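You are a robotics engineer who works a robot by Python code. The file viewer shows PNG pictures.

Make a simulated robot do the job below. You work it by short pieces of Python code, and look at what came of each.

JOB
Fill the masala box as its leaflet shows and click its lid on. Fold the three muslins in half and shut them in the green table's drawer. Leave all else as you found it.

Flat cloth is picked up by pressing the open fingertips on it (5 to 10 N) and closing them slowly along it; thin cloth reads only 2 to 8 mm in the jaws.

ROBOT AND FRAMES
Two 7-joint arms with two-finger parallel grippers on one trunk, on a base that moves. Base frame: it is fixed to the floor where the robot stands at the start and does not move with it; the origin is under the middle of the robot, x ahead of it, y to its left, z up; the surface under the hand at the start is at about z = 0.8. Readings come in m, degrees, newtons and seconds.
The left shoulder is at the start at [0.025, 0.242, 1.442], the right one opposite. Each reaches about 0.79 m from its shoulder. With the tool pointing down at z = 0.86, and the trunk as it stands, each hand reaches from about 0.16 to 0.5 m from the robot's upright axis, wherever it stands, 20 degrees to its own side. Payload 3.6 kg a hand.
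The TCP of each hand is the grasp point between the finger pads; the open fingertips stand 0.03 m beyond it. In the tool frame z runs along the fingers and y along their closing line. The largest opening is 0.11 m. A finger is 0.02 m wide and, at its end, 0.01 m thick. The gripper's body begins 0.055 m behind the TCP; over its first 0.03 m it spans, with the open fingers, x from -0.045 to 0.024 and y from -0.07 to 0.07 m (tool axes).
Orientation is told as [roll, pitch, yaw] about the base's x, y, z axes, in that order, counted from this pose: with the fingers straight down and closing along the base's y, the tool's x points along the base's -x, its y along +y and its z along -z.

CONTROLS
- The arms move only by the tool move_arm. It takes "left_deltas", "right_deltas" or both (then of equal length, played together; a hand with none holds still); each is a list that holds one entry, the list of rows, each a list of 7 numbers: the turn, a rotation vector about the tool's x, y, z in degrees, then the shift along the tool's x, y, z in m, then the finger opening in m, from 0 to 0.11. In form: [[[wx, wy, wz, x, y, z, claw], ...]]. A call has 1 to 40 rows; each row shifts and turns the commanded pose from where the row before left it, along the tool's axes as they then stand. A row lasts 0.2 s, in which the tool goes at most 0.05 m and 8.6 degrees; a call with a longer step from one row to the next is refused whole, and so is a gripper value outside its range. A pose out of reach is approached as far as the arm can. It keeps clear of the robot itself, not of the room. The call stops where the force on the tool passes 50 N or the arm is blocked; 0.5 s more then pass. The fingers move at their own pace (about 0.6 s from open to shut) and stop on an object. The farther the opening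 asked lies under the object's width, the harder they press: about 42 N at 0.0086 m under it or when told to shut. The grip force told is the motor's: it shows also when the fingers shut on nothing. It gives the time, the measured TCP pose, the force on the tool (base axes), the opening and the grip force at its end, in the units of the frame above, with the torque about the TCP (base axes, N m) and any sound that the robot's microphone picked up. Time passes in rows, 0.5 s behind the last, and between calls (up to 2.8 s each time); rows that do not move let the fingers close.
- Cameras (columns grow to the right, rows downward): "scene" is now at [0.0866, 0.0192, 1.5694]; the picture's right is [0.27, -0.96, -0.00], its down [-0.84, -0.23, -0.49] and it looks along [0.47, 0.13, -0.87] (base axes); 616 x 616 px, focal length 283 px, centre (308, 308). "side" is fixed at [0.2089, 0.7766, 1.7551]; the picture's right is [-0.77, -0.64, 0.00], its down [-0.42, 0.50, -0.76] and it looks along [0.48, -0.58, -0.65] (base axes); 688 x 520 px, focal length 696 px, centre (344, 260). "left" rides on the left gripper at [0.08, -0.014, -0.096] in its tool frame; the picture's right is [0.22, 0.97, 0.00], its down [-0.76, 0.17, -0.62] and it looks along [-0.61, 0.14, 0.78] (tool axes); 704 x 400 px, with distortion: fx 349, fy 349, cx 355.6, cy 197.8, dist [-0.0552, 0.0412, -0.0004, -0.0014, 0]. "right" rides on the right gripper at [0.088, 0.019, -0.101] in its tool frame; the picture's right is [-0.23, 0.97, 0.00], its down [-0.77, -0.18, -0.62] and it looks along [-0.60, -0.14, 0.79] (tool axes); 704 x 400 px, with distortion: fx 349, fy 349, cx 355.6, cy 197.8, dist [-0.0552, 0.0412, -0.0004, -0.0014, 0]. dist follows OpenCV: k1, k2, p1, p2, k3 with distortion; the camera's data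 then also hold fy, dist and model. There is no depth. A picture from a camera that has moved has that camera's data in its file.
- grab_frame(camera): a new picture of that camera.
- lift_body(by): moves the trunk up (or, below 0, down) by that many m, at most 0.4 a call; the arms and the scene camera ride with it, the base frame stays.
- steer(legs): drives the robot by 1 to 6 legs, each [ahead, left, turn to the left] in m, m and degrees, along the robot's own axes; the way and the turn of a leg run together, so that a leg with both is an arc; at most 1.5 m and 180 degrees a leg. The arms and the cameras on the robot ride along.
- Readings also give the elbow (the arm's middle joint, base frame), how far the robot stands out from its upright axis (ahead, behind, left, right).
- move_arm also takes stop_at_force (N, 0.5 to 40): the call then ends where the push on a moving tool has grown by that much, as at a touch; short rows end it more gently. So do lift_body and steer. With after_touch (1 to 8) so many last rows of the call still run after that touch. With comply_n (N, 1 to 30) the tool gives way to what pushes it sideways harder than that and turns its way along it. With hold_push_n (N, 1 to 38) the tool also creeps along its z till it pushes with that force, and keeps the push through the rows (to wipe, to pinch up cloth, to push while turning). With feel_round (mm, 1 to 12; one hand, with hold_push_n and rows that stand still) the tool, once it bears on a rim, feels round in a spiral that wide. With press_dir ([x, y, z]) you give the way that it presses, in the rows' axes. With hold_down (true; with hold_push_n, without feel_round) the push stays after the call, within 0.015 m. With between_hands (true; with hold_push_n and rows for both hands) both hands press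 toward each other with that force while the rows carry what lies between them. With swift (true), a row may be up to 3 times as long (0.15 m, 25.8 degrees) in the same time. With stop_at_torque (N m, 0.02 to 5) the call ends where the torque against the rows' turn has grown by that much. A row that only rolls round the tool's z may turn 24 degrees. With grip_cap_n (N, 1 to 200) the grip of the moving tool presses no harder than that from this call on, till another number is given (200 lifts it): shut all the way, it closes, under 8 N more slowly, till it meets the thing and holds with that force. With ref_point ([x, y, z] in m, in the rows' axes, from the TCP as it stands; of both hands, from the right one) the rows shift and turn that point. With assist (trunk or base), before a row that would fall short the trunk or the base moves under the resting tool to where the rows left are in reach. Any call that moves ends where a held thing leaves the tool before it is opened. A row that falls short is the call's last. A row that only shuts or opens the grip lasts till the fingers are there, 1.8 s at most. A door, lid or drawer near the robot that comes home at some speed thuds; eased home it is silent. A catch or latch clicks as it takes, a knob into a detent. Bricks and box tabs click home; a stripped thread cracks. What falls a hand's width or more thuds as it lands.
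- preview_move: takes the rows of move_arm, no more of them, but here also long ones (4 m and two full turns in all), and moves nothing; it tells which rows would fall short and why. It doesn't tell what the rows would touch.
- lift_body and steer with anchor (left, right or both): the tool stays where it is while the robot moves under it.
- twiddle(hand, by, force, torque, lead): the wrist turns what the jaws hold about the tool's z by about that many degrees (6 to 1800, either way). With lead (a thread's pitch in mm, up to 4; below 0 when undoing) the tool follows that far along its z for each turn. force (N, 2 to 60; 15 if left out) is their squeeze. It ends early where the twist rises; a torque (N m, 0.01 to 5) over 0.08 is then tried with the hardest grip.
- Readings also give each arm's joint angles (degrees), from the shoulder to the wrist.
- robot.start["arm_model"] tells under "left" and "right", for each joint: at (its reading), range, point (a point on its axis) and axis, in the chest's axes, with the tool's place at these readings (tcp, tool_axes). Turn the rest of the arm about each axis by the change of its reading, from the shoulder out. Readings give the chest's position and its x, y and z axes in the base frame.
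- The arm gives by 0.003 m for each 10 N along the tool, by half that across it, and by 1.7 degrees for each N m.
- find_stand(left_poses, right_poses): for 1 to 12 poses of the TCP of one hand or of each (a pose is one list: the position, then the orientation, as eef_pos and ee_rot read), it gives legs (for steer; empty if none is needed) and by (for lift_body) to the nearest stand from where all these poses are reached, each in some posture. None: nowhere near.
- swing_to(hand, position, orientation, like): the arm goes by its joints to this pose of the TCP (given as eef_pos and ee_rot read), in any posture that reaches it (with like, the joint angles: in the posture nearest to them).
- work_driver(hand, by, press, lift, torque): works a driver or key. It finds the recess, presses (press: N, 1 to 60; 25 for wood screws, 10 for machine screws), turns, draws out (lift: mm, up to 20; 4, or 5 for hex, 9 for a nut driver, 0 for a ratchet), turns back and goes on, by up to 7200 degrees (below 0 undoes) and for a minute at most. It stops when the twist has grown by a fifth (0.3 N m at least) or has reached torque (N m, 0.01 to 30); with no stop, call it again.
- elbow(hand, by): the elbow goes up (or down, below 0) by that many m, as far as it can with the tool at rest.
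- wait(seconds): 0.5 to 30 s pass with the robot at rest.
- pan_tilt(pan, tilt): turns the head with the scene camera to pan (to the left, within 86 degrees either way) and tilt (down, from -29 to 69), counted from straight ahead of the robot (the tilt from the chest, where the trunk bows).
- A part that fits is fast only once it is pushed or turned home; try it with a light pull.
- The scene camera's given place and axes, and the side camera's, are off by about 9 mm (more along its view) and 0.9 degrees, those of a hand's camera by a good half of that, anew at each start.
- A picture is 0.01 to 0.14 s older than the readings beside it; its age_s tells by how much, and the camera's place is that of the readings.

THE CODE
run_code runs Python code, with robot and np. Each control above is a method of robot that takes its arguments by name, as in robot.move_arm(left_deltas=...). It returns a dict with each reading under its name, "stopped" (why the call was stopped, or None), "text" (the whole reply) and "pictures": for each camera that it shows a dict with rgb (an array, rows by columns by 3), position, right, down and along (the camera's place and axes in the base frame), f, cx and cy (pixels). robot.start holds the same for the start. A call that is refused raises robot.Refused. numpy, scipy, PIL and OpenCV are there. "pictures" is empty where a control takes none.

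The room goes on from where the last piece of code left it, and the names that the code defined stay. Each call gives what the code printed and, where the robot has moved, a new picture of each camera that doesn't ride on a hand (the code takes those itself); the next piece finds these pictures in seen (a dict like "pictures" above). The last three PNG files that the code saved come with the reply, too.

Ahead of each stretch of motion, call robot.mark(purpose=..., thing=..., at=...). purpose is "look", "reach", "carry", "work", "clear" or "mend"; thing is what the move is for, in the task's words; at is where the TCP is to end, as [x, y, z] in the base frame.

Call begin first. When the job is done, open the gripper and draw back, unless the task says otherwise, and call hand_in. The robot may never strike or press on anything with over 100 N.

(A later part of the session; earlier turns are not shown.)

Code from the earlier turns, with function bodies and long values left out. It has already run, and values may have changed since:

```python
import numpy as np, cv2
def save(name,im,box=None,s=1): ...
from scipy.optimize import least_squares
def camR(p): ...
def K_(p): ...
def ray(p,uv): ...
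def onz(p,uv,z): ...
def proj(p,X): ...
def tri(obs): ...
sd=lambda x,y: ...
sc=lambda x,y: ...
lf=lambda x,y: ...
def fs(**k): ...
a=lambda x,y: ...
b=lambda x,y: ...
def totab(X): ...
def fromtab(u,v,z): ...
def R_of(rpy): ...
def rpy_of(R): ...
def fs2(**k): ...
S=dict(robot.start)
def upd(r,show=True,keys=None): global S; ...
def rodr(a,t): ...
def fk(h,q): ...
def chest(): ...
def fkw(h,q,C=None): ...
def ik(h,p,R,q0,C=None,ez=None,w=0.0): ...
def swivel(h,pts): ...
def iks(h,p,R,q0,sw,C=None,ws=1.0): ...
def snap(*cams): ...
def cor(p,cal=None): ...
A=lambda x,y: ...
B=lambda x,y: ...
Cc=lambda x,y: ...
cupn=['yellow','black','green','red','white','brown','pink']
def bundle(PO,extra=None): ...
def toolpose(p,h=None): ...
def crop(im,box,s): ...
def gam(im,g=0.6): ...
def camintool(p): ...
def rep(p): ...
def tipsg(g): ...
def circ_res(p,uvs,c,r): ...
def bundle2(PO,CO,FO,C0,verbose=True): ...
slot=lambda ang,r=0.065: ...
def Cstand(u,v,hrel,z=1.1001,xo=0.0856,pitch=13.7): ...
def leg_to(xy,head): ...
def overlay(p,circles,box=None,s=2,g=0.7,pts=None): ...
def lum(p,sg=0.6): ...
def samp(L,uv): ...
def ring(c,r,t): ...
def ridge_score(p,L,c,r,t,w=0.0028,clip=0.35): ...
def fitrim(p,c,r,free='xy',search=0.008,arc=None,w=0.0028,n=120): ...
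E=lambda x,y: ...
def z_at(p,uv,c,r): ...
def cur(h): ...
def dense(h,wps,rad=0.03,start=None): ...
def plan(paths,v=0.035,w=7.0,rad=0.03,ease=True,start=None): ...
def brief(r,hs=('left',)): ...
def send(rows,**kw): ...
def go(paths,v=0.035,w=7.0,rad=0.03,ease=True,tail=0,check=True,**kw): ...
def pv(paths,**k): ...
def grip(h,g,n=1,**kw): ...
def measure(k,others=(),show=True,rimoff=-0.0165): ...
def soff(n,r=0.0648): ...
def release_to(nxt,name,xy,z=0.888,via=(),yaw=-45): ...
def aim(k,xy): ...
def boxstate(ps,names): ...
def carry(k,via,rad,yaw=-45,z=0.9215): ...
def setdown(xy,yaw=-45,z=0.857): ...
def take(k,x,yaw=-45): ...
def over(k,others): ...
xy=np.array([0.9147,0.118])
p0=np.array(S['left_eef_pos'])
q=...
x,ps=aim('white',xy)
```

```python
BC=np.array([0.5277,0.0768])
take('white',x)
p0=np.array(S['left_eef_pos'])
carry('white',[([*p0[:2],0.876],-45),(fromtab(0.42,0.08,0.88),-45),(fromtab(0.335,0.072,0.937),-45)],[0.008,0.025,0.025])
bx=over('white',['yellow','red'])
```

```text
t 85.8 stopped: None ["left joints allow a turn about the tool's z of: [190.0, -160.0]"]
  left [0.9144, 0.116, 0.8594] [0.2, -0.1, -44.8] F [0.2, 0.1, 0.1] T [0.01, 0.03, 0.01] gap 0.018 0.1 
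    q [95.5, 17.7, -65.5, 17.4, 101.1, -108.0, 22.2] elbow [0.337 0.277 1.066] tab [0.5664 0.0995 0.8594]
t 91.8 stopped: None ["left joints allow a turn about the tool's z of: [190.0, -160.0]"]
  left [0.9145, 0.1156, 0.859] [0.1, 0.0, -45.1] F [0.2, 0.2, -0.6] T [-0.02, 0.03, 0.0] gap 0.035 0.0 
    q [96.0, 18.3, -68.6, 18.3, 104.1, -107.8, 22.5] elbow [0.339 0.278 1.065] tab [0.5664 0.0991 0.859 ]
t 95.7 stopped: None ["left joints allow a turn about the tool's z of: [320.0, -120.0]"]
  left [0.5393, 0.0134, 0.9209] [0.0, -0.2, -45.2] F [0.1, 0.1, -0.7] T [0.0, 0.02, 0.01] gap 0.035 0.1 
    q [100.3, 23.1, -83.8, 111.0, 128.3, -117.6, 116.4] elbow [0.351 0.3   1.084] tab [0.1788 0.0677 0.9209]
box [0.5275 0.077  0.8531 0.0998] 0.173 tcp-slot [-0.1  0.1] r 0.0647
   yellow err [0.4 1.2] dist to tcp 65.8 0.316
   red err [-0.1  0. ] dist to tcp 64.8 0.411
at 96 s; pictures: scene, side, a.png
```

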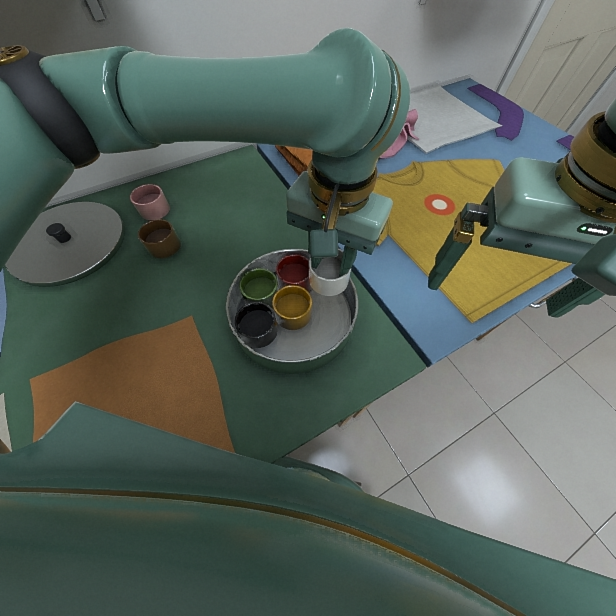

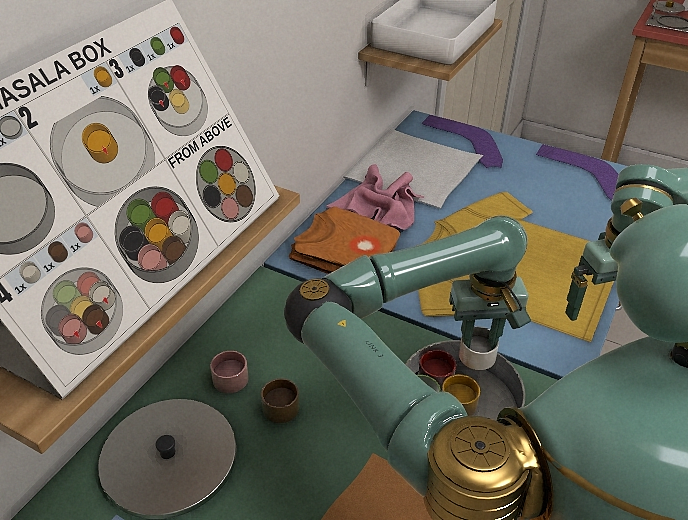

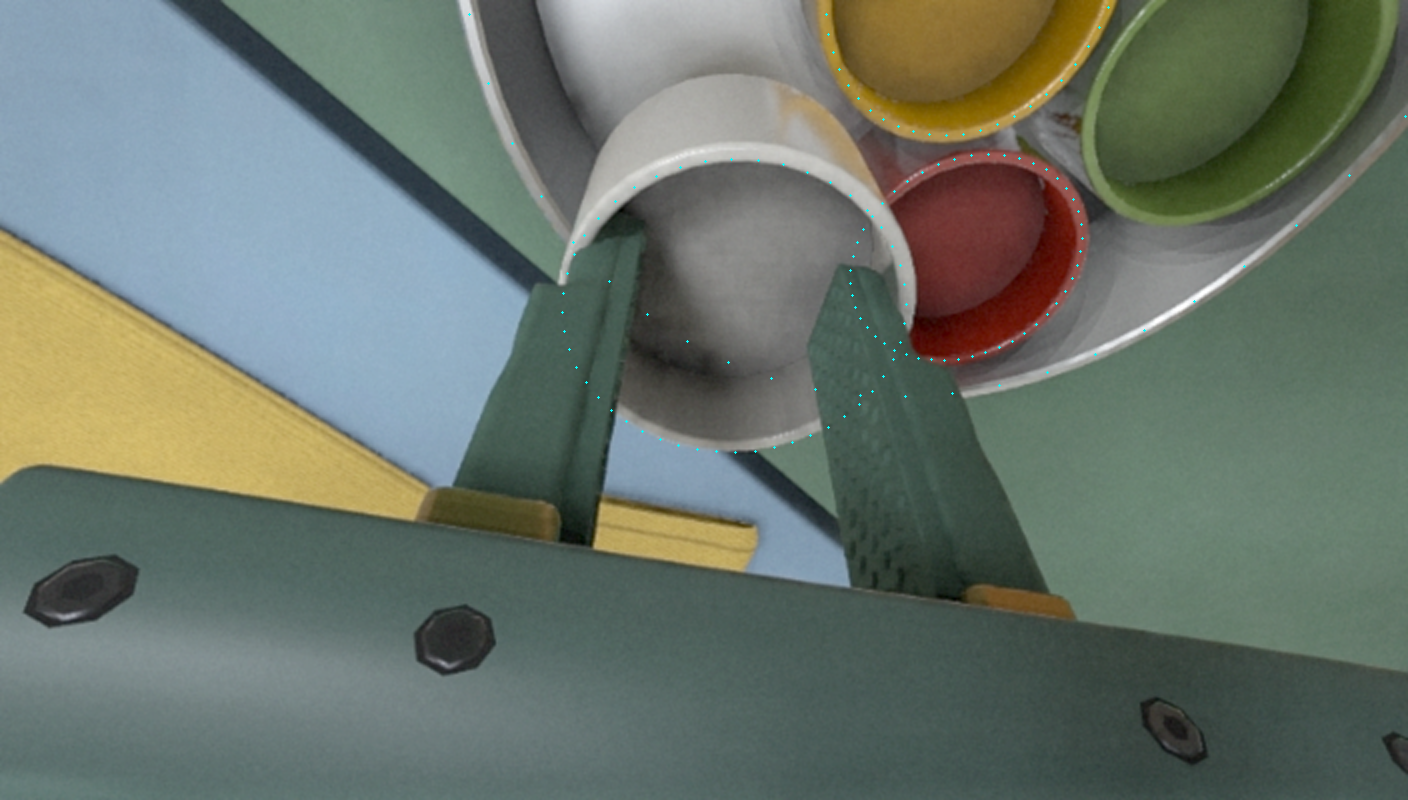

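```python
r=setdown(np.array([0.5276,0.0770])+soff('white')+[0.0005,-0.0005])
if S['left_eef_pos'][2]<0.866:
    xy=[0.7535,0.2725]
    release_to('brown','white',xy,z=0.886,via=[([0.66,0.15,0.897],-45)])
    x,ps=aim('brown',xy);o=boxstate(ps,['yellow','black','green','red','white'])
```

```text
t 98.8 stopped: stopped in row 9 (left hand): the force on the tool changed by as much as was asked; the commanded pose now lies on the row's line, as far along as the tool got ["left joints allow a turn about the tool's z of: [310.0, -110.0]", "stopped in row 9 (left hand): the force on the tool changed by as much as was asked; the commanded pose now lies on the row's line, as far along as the tool got"]
  left [0.5398, 0.0128, 0.8639] [0.0, -0.2, -44.7] F [0.1, 0.3, -0.9] T [-0.05, 0.0, 0.01] gap 0.035 0.1 
    q [92.4, 23.0, -85.2, 110.3, 118.4, -115.1, 114.4] elbow [0.348 0.302 1.04 ] tab [0.1792 0.067  0.8639]
t 99.8 stopped: None ['left_mean force: [0.17, 0.14, -0.26]', 'right_mean force: [0.01, 0.26, 0.01]', "left joints allow a turn about the tool's z of: [310.0, -110.0]"]
  left [0.54, 0.0123, 0.8637] [0.0, -0.1, -44.7] F [0.3, 0.3, -0.4] T [-0.04, 0.03, 0.01] gap 0.018 0.0 
    q [92.3, 23.0, -85.2, 110.1, 118.4, -115.0, 114.3] elbow [0.348 0.302 1.04 ] tab [0.1793 0.0665 0.8637]
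t 103.0 stopped: None ["left joints allow a turn about the tool's z of: [260.0, -110.0]"]
  left [0.7543, 0.2728, 0.8855] [0.0, 0.0, -45.3] F [0.1, 0.5, -0.1] T [-0.08, 0.03, 0.0] gap 0.018 0.1 
    q [83.2, 71.9, -69.1, 108.6, 122.2, -114.3, 62.2] elbow [0.361 0.562 1.062] tab [0.4378 0.2831 0.8855]
brown [0.7538 0.2724 0.8425 0.0296] 0.281 [ -0.5  -0.4 -43. ]
box [0.529  0.0792 0.8535 0.0998] 0.506
   yellow err xy [1.1 0.4] r 1.2 0.655
   black err xy [ 1.3 -0.8] r 63.8 0.267
   green err xy [2.4 0.6] r 67.0 0.485
   red err xy [ 1.2 -0.2] r 66.0 0.312
   white err xy [ 1. -0.] r 65.0 0.477
at 103 s; pictures: scene, side, a.png, b.png
```

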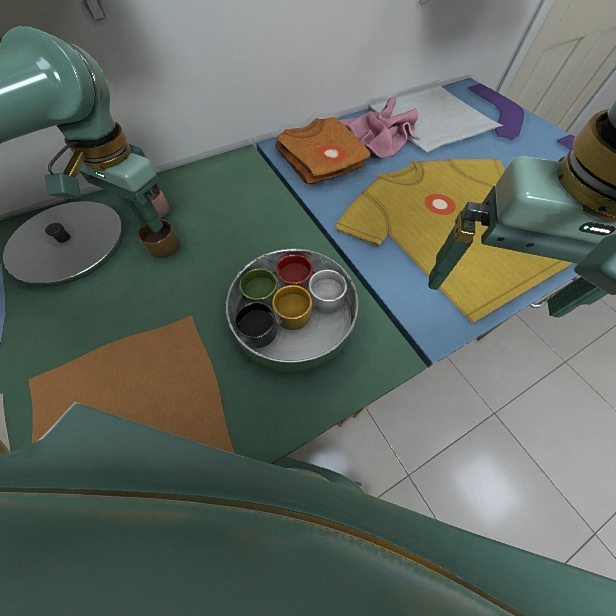

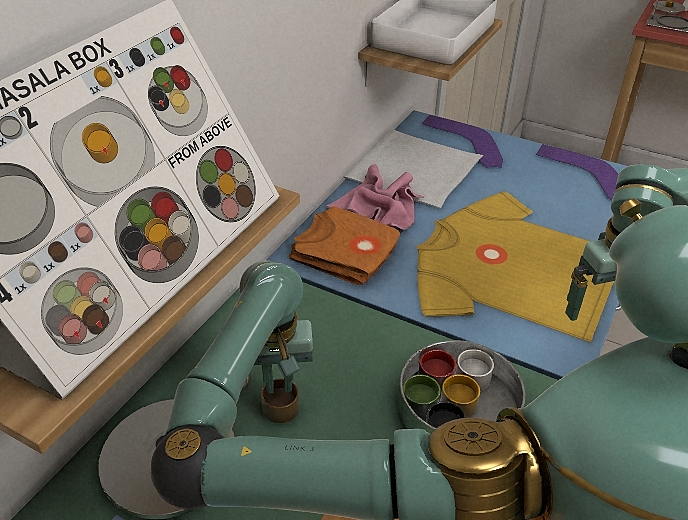

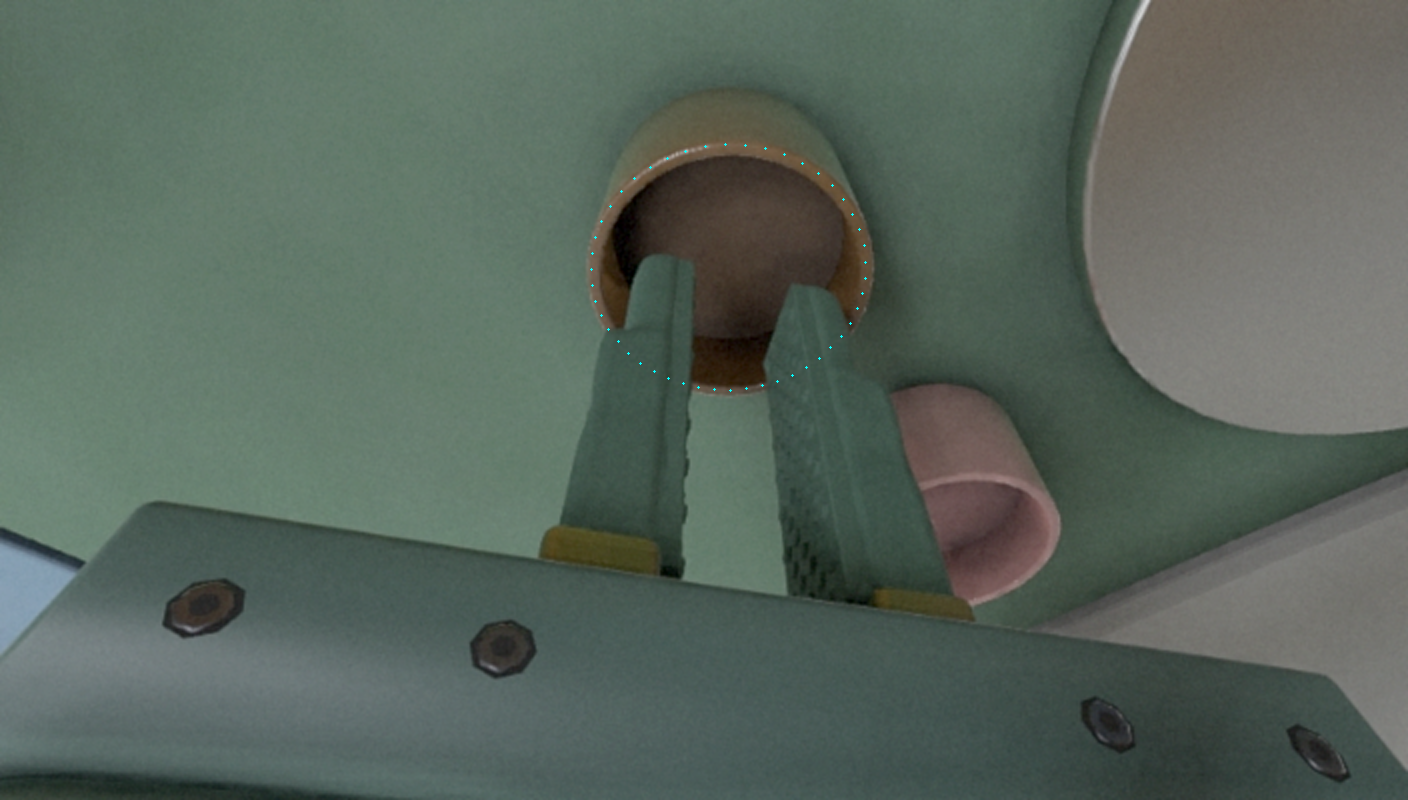

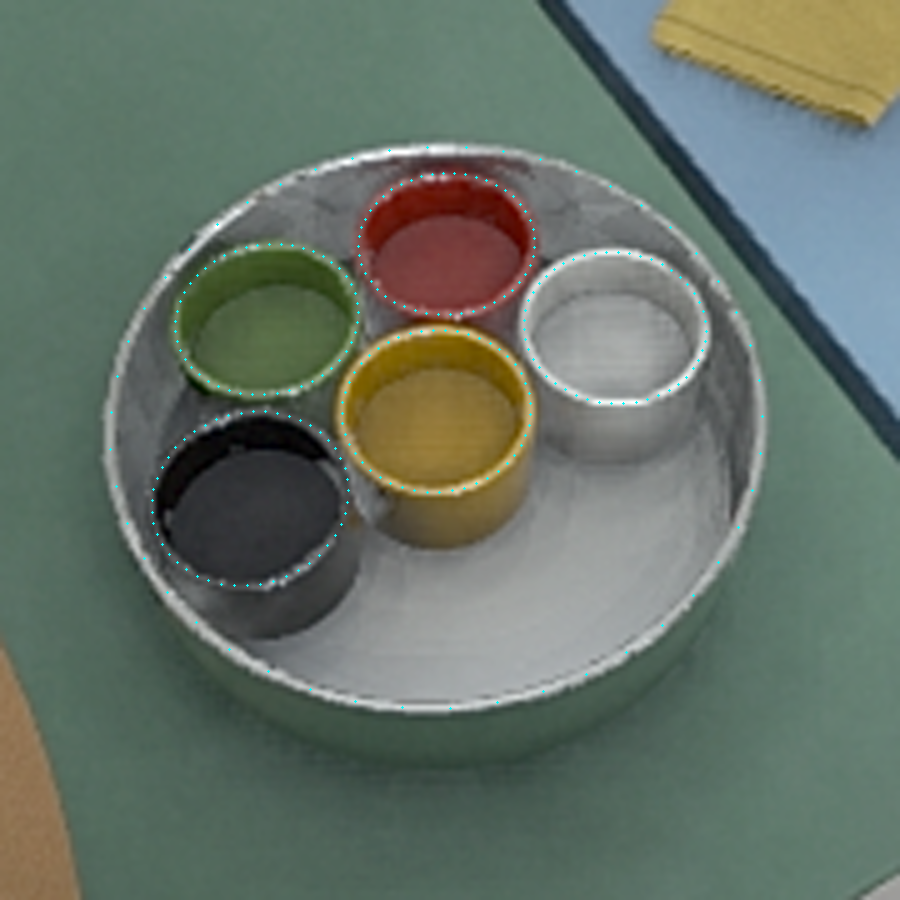

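```python
BC=np.array([0.5277,0.0772])
take('brown',x)
p0=np.array(S['left_eef_pos'])
carry('brown',[([*p0[:2],0.876],-45),(fromtab(0.39,0.255,0.888),-45),(fromtab(0.335,0.215,0.938),-45)],[0.008,0.025,0.02])
bx=over('brown',['yellow','white'])
```

```text
t 104.6 stopped: None ["left joints allow a turn about the tool's z of: [260.0, -110.0]"]
  left [0.7536, 0.2723, 0.8599] [0.1, 0.0, -44.8] F [-0.4, 0.2, 0.0] T [-0.01, -0.05, 0.01] gap 0.018 0.1 
    q [79.6, 71.6, -69.4, 108.2, 117.5, -109.6, 60.3] elbow [0.359 0.561 1.054] tab [0.4371 0.2827 0.8599]
t 110.8 stopped: None ["left joints allow a turn about the tool's z of: [260.0, -110.0]"]
  left [0.754, 0.272, 0.8601] [-0.1, 0.1, -44.8] F [-0.5, 0.3, 1.4] T [-0.04, 0.03, -0.01] gap 0.0353 0.1 
    q [79.6, 71.4, -69.4, 107.9, 117.7, -109.7, 60.1] elbow [0.359 0.561 1.054] tab [0.4374 0.2824 0.8601]
t 114.4 stopped: None ["left joints allow a turn about the tool's z of: [330.0, -110.0]"]
  left [0.478, 0.0353, 0.9204] [0.0, 0.1, -45.1] F [0.1, -0.4, -0.7] T [0.06, 0.02, 0.0] gap 0.0353 0.0 
    q [102.3, 20.3, -85.7, 121.2, 129.2, -115.1, 128.4] elbow [0.344 0.286 1.091] tab [0.1226 0.1005 0.9204]
box [0.5281 0.0758 0.8535 0.0998] 0.24 tcp-slot [-0.9  1.7] r 0.0644
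   yellow err [-0.3  1.9] dist to tcp 65.4 0.434
   white err [-0.7  0.5] dist to tcp 65.4 0.183
at 114 s; pictures: scene, side, a.png
```

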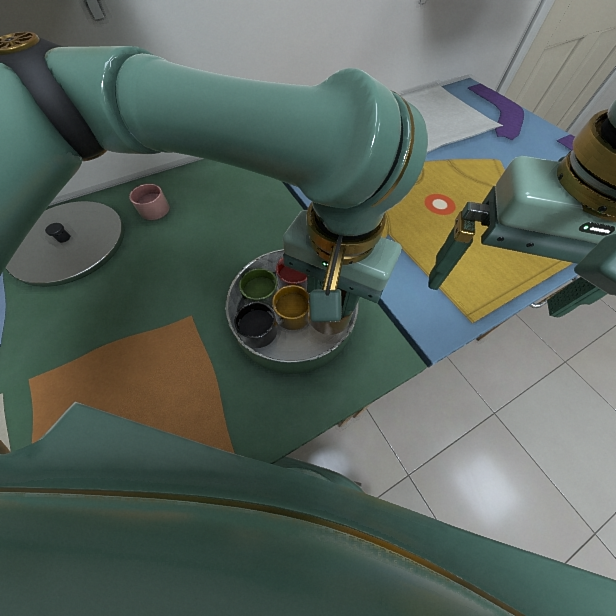

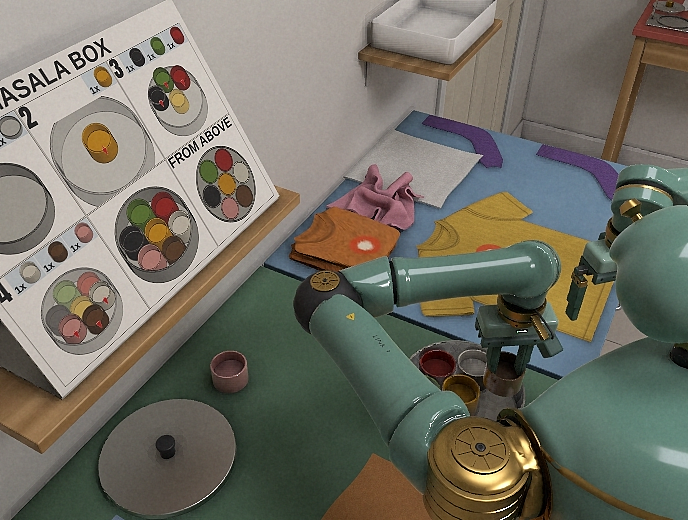

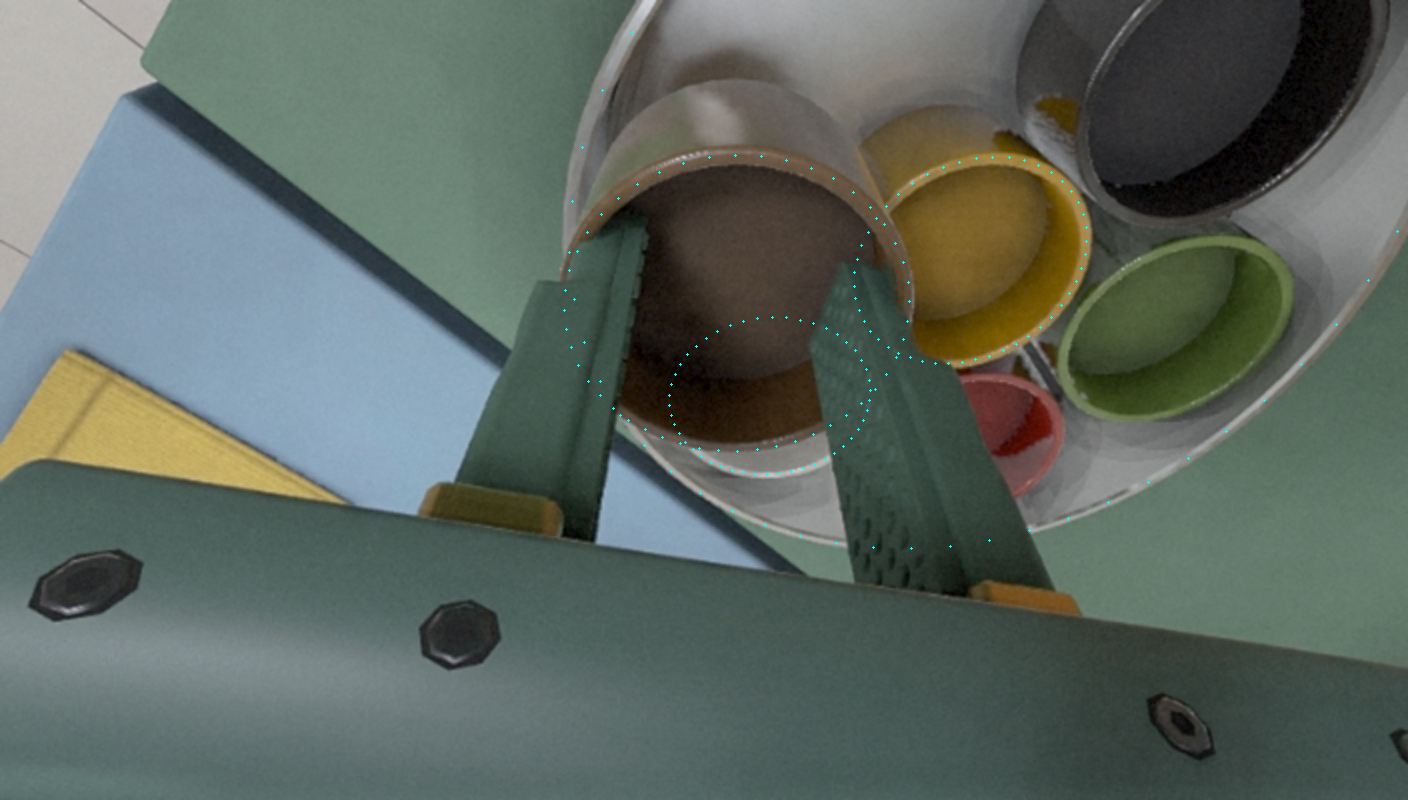

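```python
r=setdown(np.array([0.4789,0.0341]))
if S['left_eef_pos'][2]<0.867:
    xy=[0.8645,0.284]
    release_to('pink','brown',xy,z=0.884,via=[([0.66,0.15,0.892],-45)])
    x,ps=aim('pink',xy);o=boxstate(ps,['yellow','black','green','red','white','brown'])
```

```text
t 117.6 stopped: stopped in row 8 (left hand): the force on the tool changed by as much as was asked; the commanded pose now lies on the row's line, as far along as the tool got ["left joints allow a turn about the tool's z of: [320.0, -50.0]", "stopped in row 8 (left hand): the force on the tool changed by as much as was asked; the commanded pose now lies on the row's line, as far along as the tool got"]
  left [0.4791, 0.0339, 0.8641] [-0.2, 0.1, -45.2] F [-0.4, 0.2, 1.6] T [-0.05, 0.05, -0.01] gap 0.0353 0.0 
    q [93.5, 20.5, -88.5, 120.4, 118.3, -113.6, 126.2] elbow [0.341 0.29  1.044] tab [0.1234 0.0989 0.8641]
t 118.7 stopped: None ['left_mean force: [-0.24, -0.05, 0.09]', 'right_mean force: [0.2, 0.08, 0.19]', "left joints allow a turn about the tool's z of: [320.0, -50.0]"]
  left [0.4788, 0.0338, 0.8645] [0.0, -0.1, -44.8] F [-0.3, -0.1, -0.2] T [0.0, -0.04, 0.0] gap 0.0205 0.1 
    q [93.8, 20.4, -88.7, 120.6, 118.2, -113.5, 126.8] elbow [0.341 0.289 1.045] tab [0.1231 0.0988 0.8645]
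t 122.5 stopped: None ["left joints allow a turn about the tool's z of: [230.0, -130.0]"]
  left [0.8655, 0.2835, 0.8843] [-0.1, 0.0, -44.9] F [0.0, 0.0, -0.5] T [0.01, 0.0, 0.0] gap 0.0177 0.0 
    q [85.5, 60.9, -66.3, 77.2, 119.3, -117.4, 43.0] elbow [0.377 0.505 1.052] tab [0.5491 0.2732 0.8843]
pink [0.8642 0.2832 0.8425 0.0296] 0.424 [ -1.3  -0.3 -41.8]
box [0.5289 0.0791 0.8535 0.0998] 0.55
   yellow err xy [1.3 0.6] r 1.4 0.642
   black err xy [ 1.3 -0.7] r 63.8 0.277
   green err xy [2.4 0.7] r 67.1 0.488
   red err xy [ 1.4 -0.2] r 66.2 0.32
   white err xy [1.1 0. ] r 65.0 0.465
   brown err xy [ 2.3 -1.1] r 63.9 0.366
at 122 s; pictures: scene, side, a.png, b.png
```

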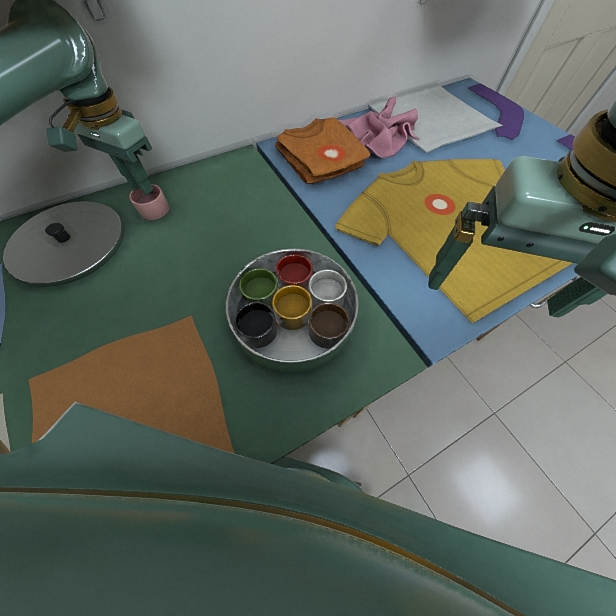

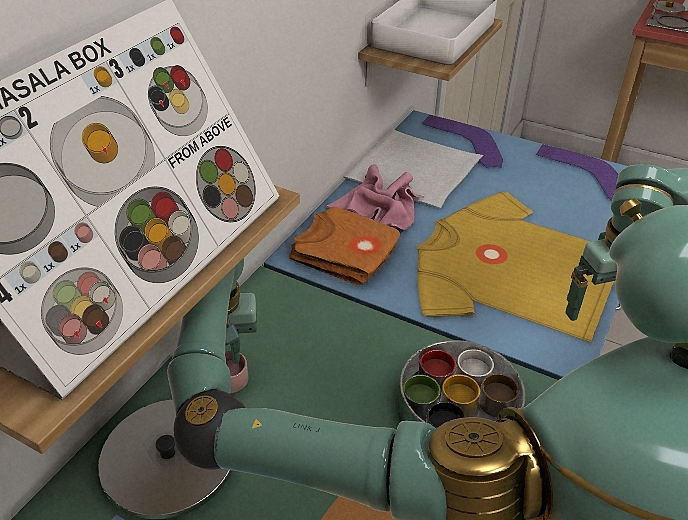

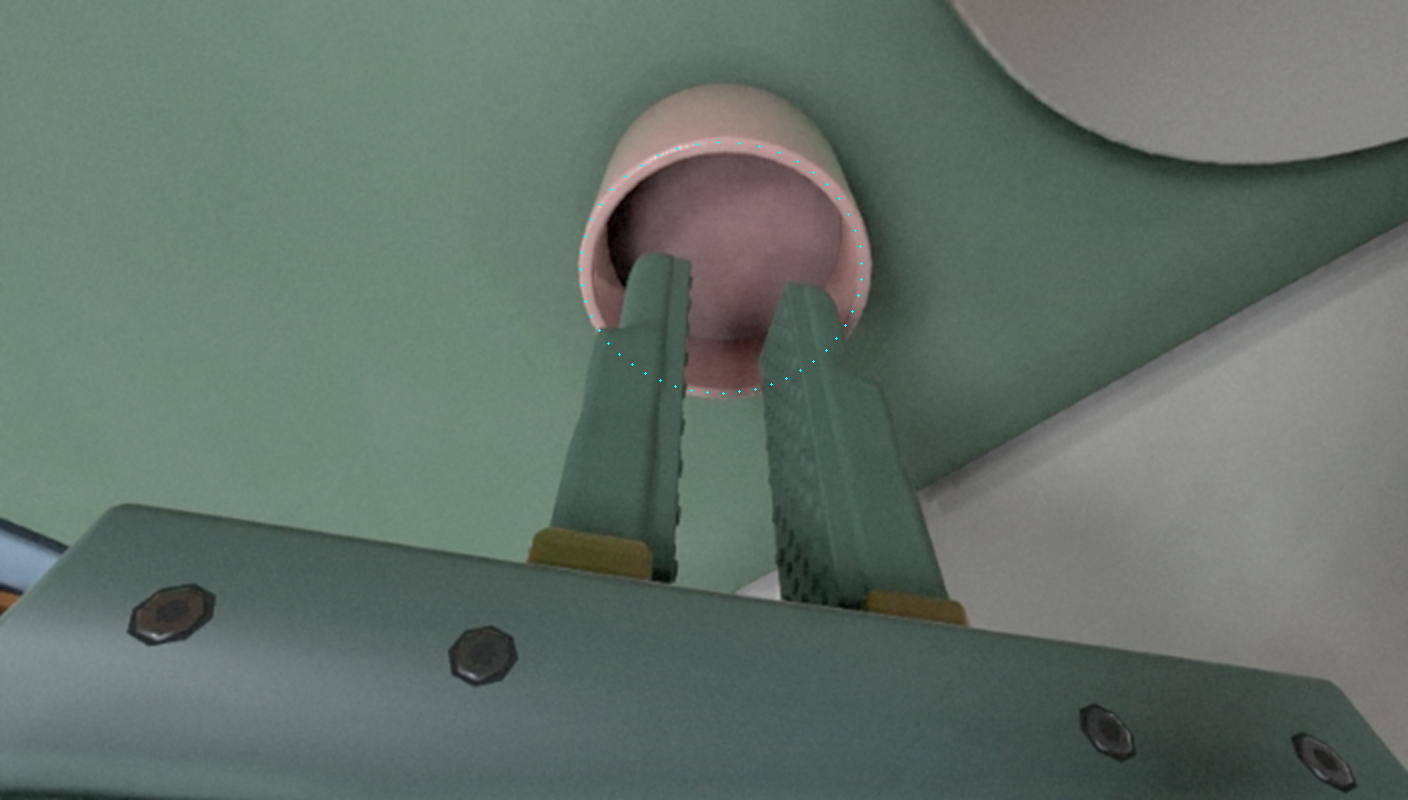

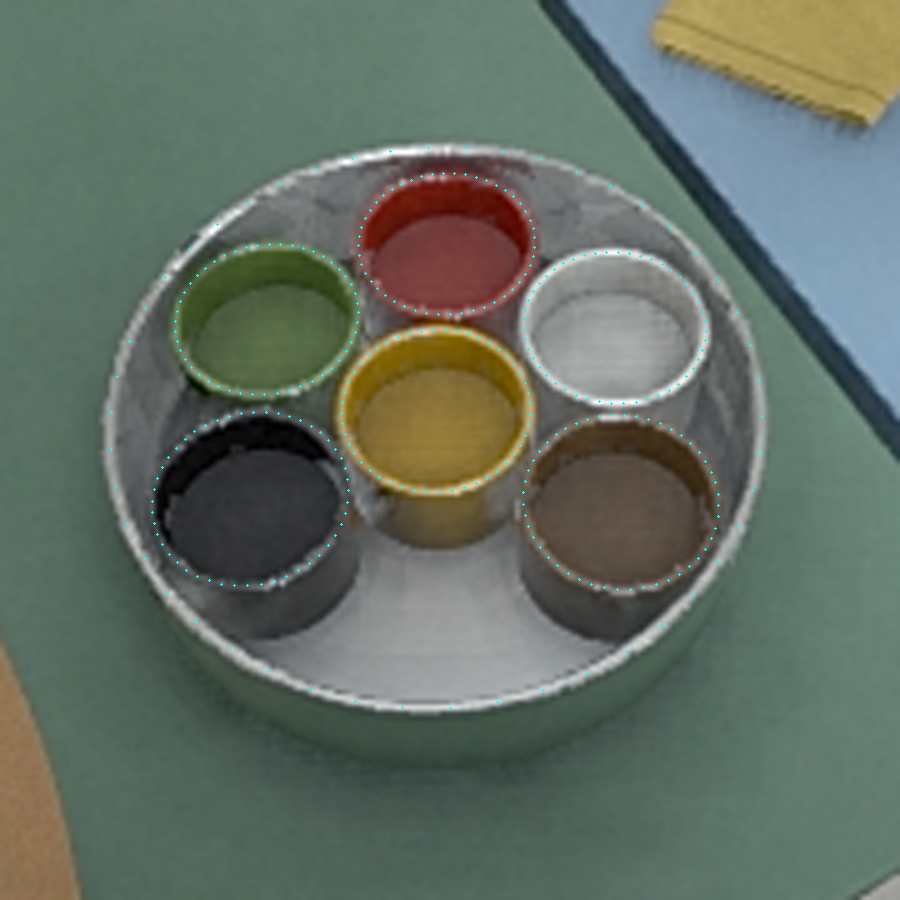

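```python
BC=np.array([0.5280,0.0770])
take('pink',x)
p0=np.array(S['left_eef_pos'])
carry('pink',[([*p0[:2],0.876],-45),(fromtab(0.40,0.225,0.882),-45),(fromtab(0.34,0.18,0.938),-45),(fromtab(0.19,0.15,0.936),-45)],[0.008,0.025,0.02,0.05])
bx=over('pink',['yellow','brown','black'])
```

```text
t 123.9 stopped: None ["left joints allow a turn about the tool's z of: [220.0, -130.0]"]
  left [0.8639, 0.2833, 0.8592] [-0.1, 0.1, -45.4] F [0.5, 0.2, 0.0] T [-0.03, 0.06, 0.0] gap 0.0177 0.0 
    q [82.3, 60.6, -66.1, 77.1, 116.1, -113.3, 40.4] elbow [0.375 0.506 1.042] tab [0.5475 0.2732 0.8592]
t 130.1 stopped: None ["left joints allow a turn about the tool's z of: [220.0, -130.0]"]
  left [0.864, 0.2834, 0.8589] [0.1, -0.3, -45.3] F [-0.2, 0.0, -0.7] T [0.01, -0.04, 0.0] gap 0.0353 0.1 
    q [82.1, 60.8, -65.9, 77.6, 115.6, -112.8, 40.4] elbow [0.375 0.508 1.042] tab [0.5476 0.2733 0.8589]
t 134.3 stopped: None ["left joints allow a turn about the tool's z of: [340.0, -120.0]"]
  left [0.4663, 0.0976, 0.9218] [0.0, 0.3, -44.8] F [0.3, -0.1, -0.1] T [0.01, 0.04, 0.0] gap 0.0353 0.1 
    q [103.8, 28.2, -86.7, 135.1, 129.7, -112.7, 133.5] elbow [0.363 0.325 1.1  ] tab [0.1225 0.1639 0.9218]
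box [0.527  0.0769 0.8534 0.0998] 0.324 tcp-slot [ 0.4 -0.9] r 0.0641
   yellow err [1.2 0.2] dist to tcp 65.3 0.158
   brown err [ 1.6 -0.9] dist to tcp 65.1 0.141
   black err [ 0.7 -2.3] dist to tcp 64.1 0.194
at 134 s; pictures: scene, side, a.png
```

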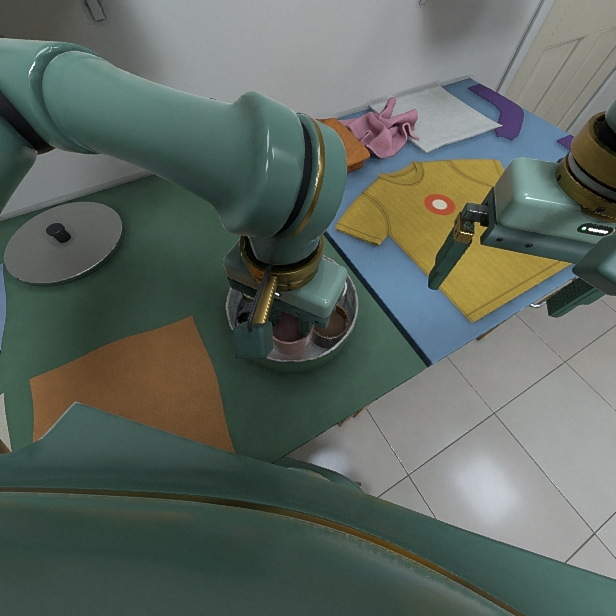

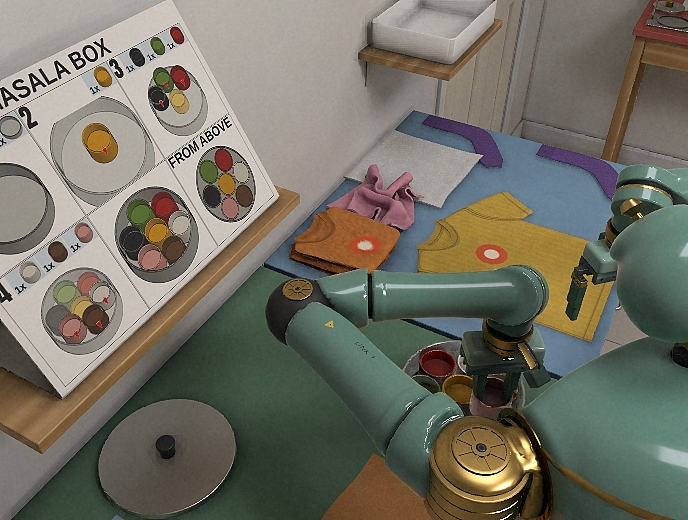

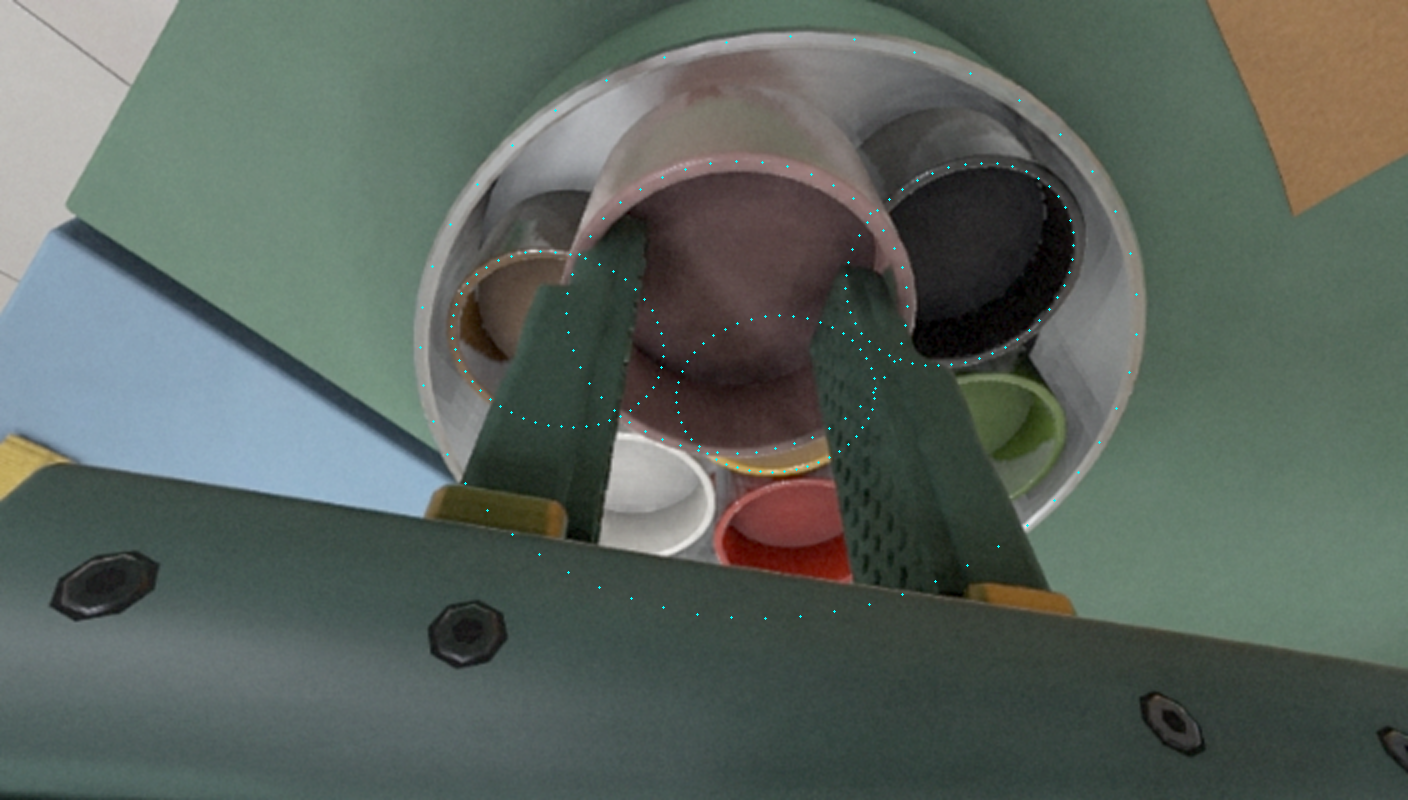

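```python
r=setdown(np.array([0.4663,0.0977]))
Q=snap('scene','side');QL=Q
save('a.png',gam(Q['scene']['rgb']),(0,190,130,295),10)
save('b.png',gam(Q['side']['rgb']),(90,390,245,520),8)
```

```text
t 137.6 stopped: stopped in row 9 (left hand): the force on the tool changed by as much as was asked; the commanded pose now lies on the row's line, as far along as the tool got ["left joints allow a turn about the tool's z of: [330.0, -50.0]", "stopped in row 9 (left hand): the force on the tool changed by as much as was asked; the commanded pose now lies on the row's line, as far along as the tool got"]
  left [0.4669, 0.0972, 0.8625] [0.1, -0.1, -45.3] F [0.7, 0.2, 2.1] T [-0.04, 0.0, 0.0] gap 0.0353 0.0 
    q [94.0, 28.4, -90.9, 134.6, 116.9, -112.6, 132.1] elbow [0.361 0.328 1.048] tab [0.123  0.1634 0.8625]
at 138 s; pictures: scene, side, a.png, b.png
```

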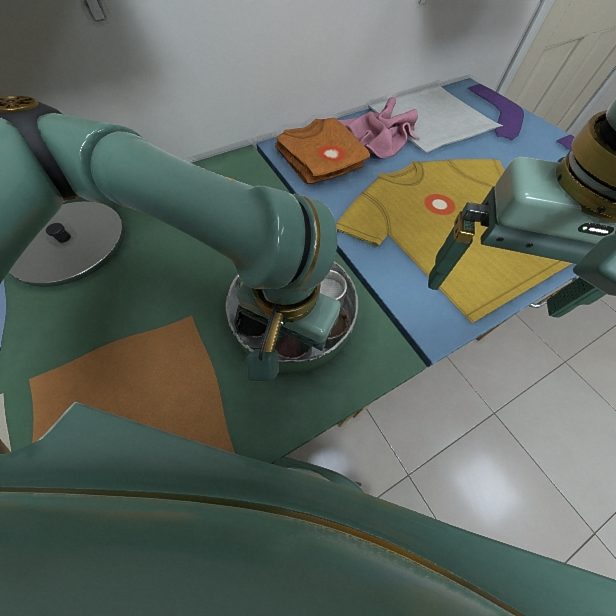

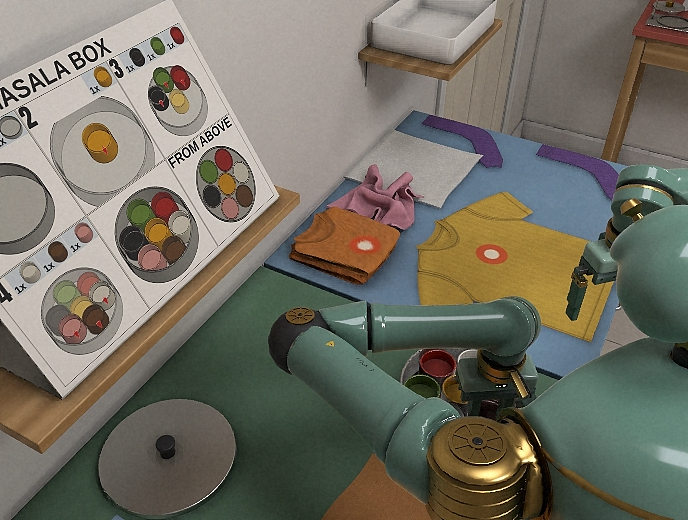

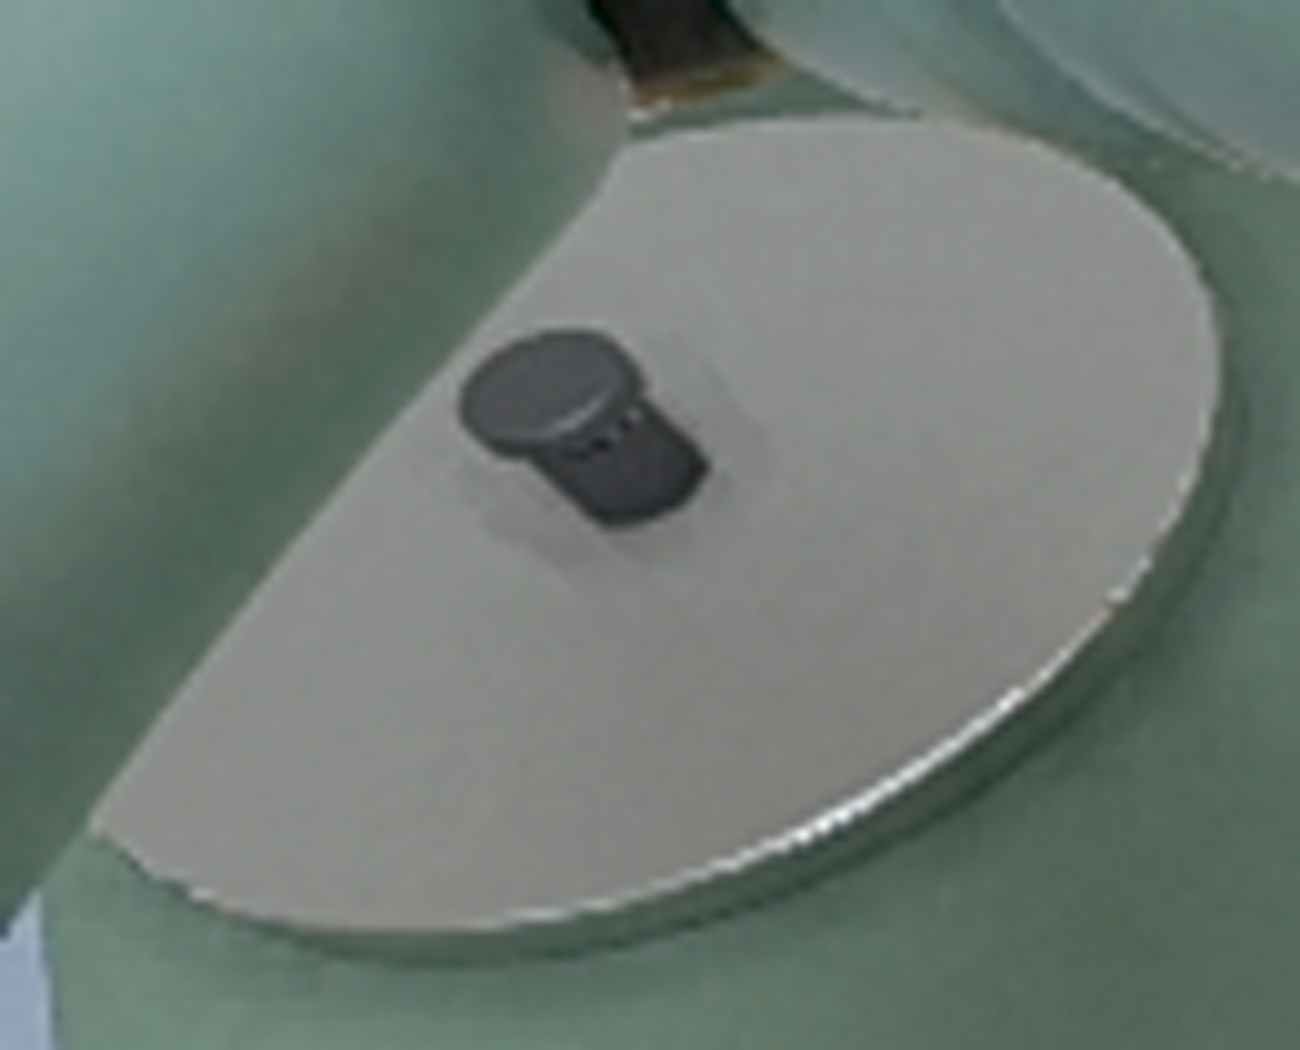

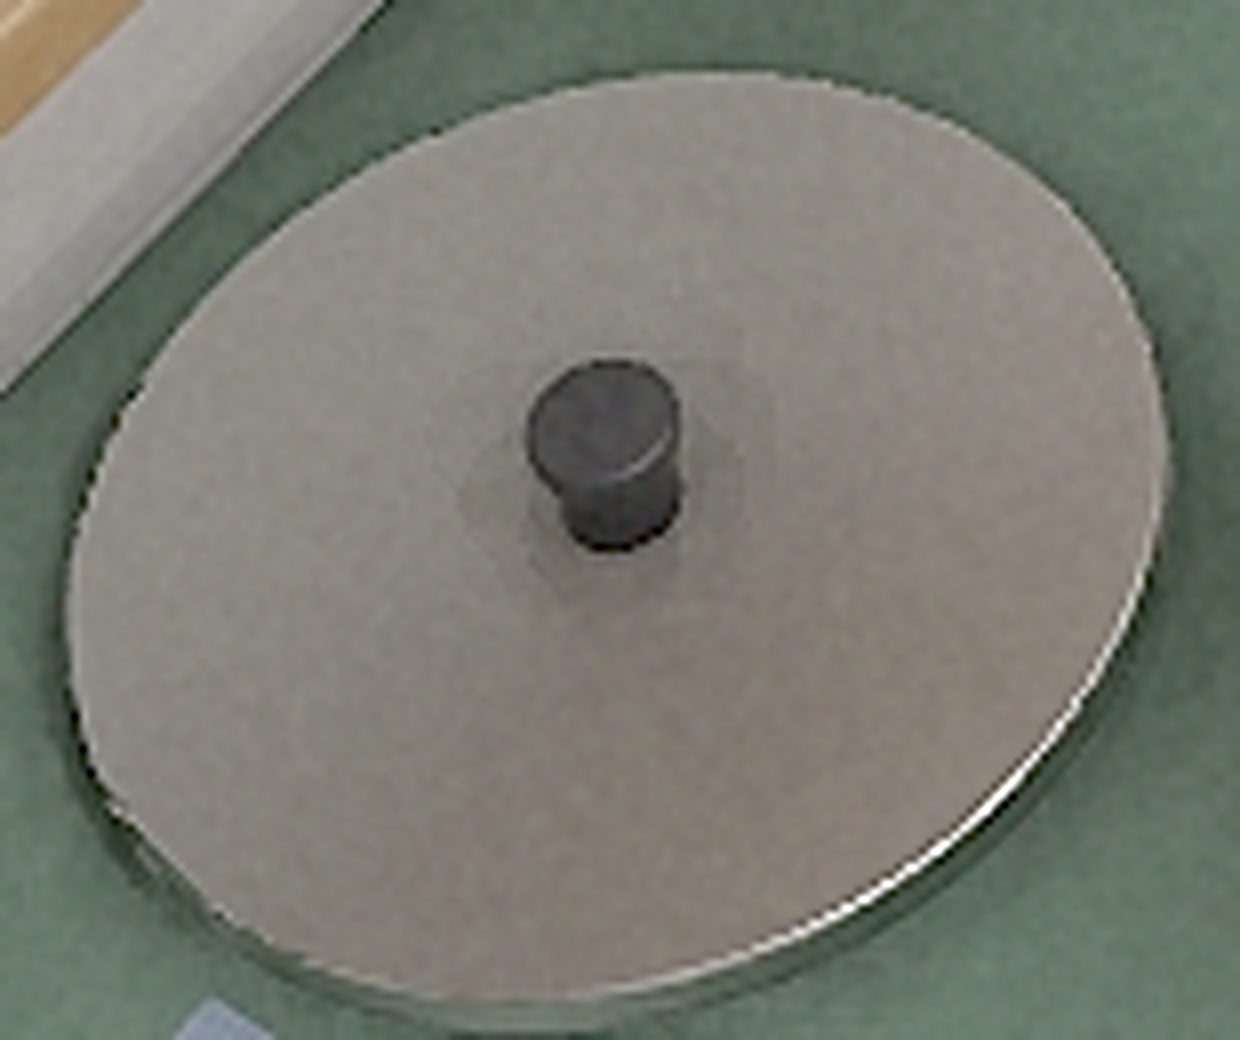

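```python
ps,pd=cor(QL['scene']),cor(QL['side'])
Fa=lambda x,y:(x/10,190+y/10);Fb=lambda x,y:(90+x/8,390+y/8)
def fitcirc(obs,c0):
    s=least_squares(lambda c:np.concatenate([circ_res(p,uv,c[:3],c[3]) for p,uv in obs]),c0,x_scale=0.001);return s.x,np.abs(s.fun).max()
print('lid',fitcirc([(ps,[Fa(*t) for t in[(640,143),(850,116),(1100,180),(1220,350),(1120,597),(820,830),(400,932),(190,890)]]),
 (pd,[Fb(*t) for t in[(66,600),(200,305),(440,135),(720,70),(1050,195),(1170,450),(1040,755),(550,1003),(230,925)]])],[.82,.47,.81,.103]))
print('knob top',fitcirc([(ps,[Fa(*t) for t in[(460,400),(570,328),(635,365),(570,425),(500,440)]]),(pd,[Fb(*t) for t in[(527,430),(615,358),(680,410),(640,468),(570,480)]])],[.82,.47,.84,.014]))
print('knob base',fitcirc([(ps,[Fa(*t) for t in[(600,522),(650,520),(708,468)]]),(pd,[Fb(*t) for t in[(563,520),(612,552),(682,500)]])],[.82,.47,.81,.011]))
```

```text
lid (array([0.8284, 0.457 , 0.8079, 0.1055]), np.float64(0.8162534384418131))
knob top (array([0.8285, 0.4562, 0.8352, 0.0145]), np.float64(0.6107970568060506))
knob base (array([0.8283, 0.4569, 0.8102, 0.012 ]), np.float64(0.5943372911360434))
at 138 s; pictures: none, as the robot has not moved
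```

```python
p0=np.array(S['left_eef_pos']);KN=np.array([0.827,0.454])
robot.mark(purpose='clear',thing='pink cup',at=[*p0[:2].tolist(),0.905])
send({'left':[[0,0,0,0,0,0,0.02],[0,0,0,0,0,0,0.018]]})
robot.mark(purpose='reach',thing='lid of the masala box',at=[*KN.tolist(),0.842])
go({'left':[([*p0[:2],0.91],None),(fromtab(0.33,0.22,0.895),-40,0.03),(fromtab(0.45,0.35,0.885),-30,0.055),([*KN,0.88],-25,0.055)]},rad=[0.02,0.08,0.08])
Q=snap('left','scene');pl=cor(Q['left']);o=boxstate(cor(Q['scene']),cupn)
save('a.png',overlay(pl,[[*KN,0.8365,0.0145],[*KN,0.81,0.1055]]))
```

```text
t 138.6 stopped: None ['left_mean force: [-0.09, 0.06, 0.37]', 'right_mean force: [-0.04, 0.12, 0.38]', "left joints allow a turn about the tool's z of: [330.0, -50.0]"]
  left [0.4667, 0.0974, 0.8621] [0.1, 0.0, -45.3] F [-0.1, -0.2, 0.0] T [0.01, -0.01, -0.01] gap 0.0183 0.0 
    q [94.0, 28.4, -91.0, 134.5, 116.9, -112.4, 131.9] elbow [0.361 0.328 1.048] tab [0.1229 0.1636 0.8621]
t 142.8 stopped: None ["left joints allow a turn about the tool's z of: [210.0, -130.0]"]
  left [0.8268, 0.4561, 0.8801] [0.0, 0.0, -24.9] F [-0.3, 0.2, -0.2] T [-0.05, -0.06, 0.0] gap 0.0549 0.0 
    q [82.1, 88.0, -72.5, 88.6, 121.9, -103.9, 42.5] elbow [0.32  0.635 1.091] tab [0.5428 0.4499 0.8801]
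box [0.5289 0.0791 0.8535 0.0998] 0.599
   yellow err xy [1.4 0.4] r 1.5 0.625
   black err xy [ 1.7 -0.7] r 63.8 0.247
   green err xy [2.6 0.6] r 67.2 0.498
   red err xy [ 1.3 -0.3] r 66.1 0.334
   white err xy [ 1.3 -0. ] r 65.1 0.452
   brown err xy [ 2.5 -1.3] r 63.8 0.361
   pink err xy [ 2.3 -1.5] r 62.2 0.621
at 143 s; pictures: scene, side, b.png, a.png
```

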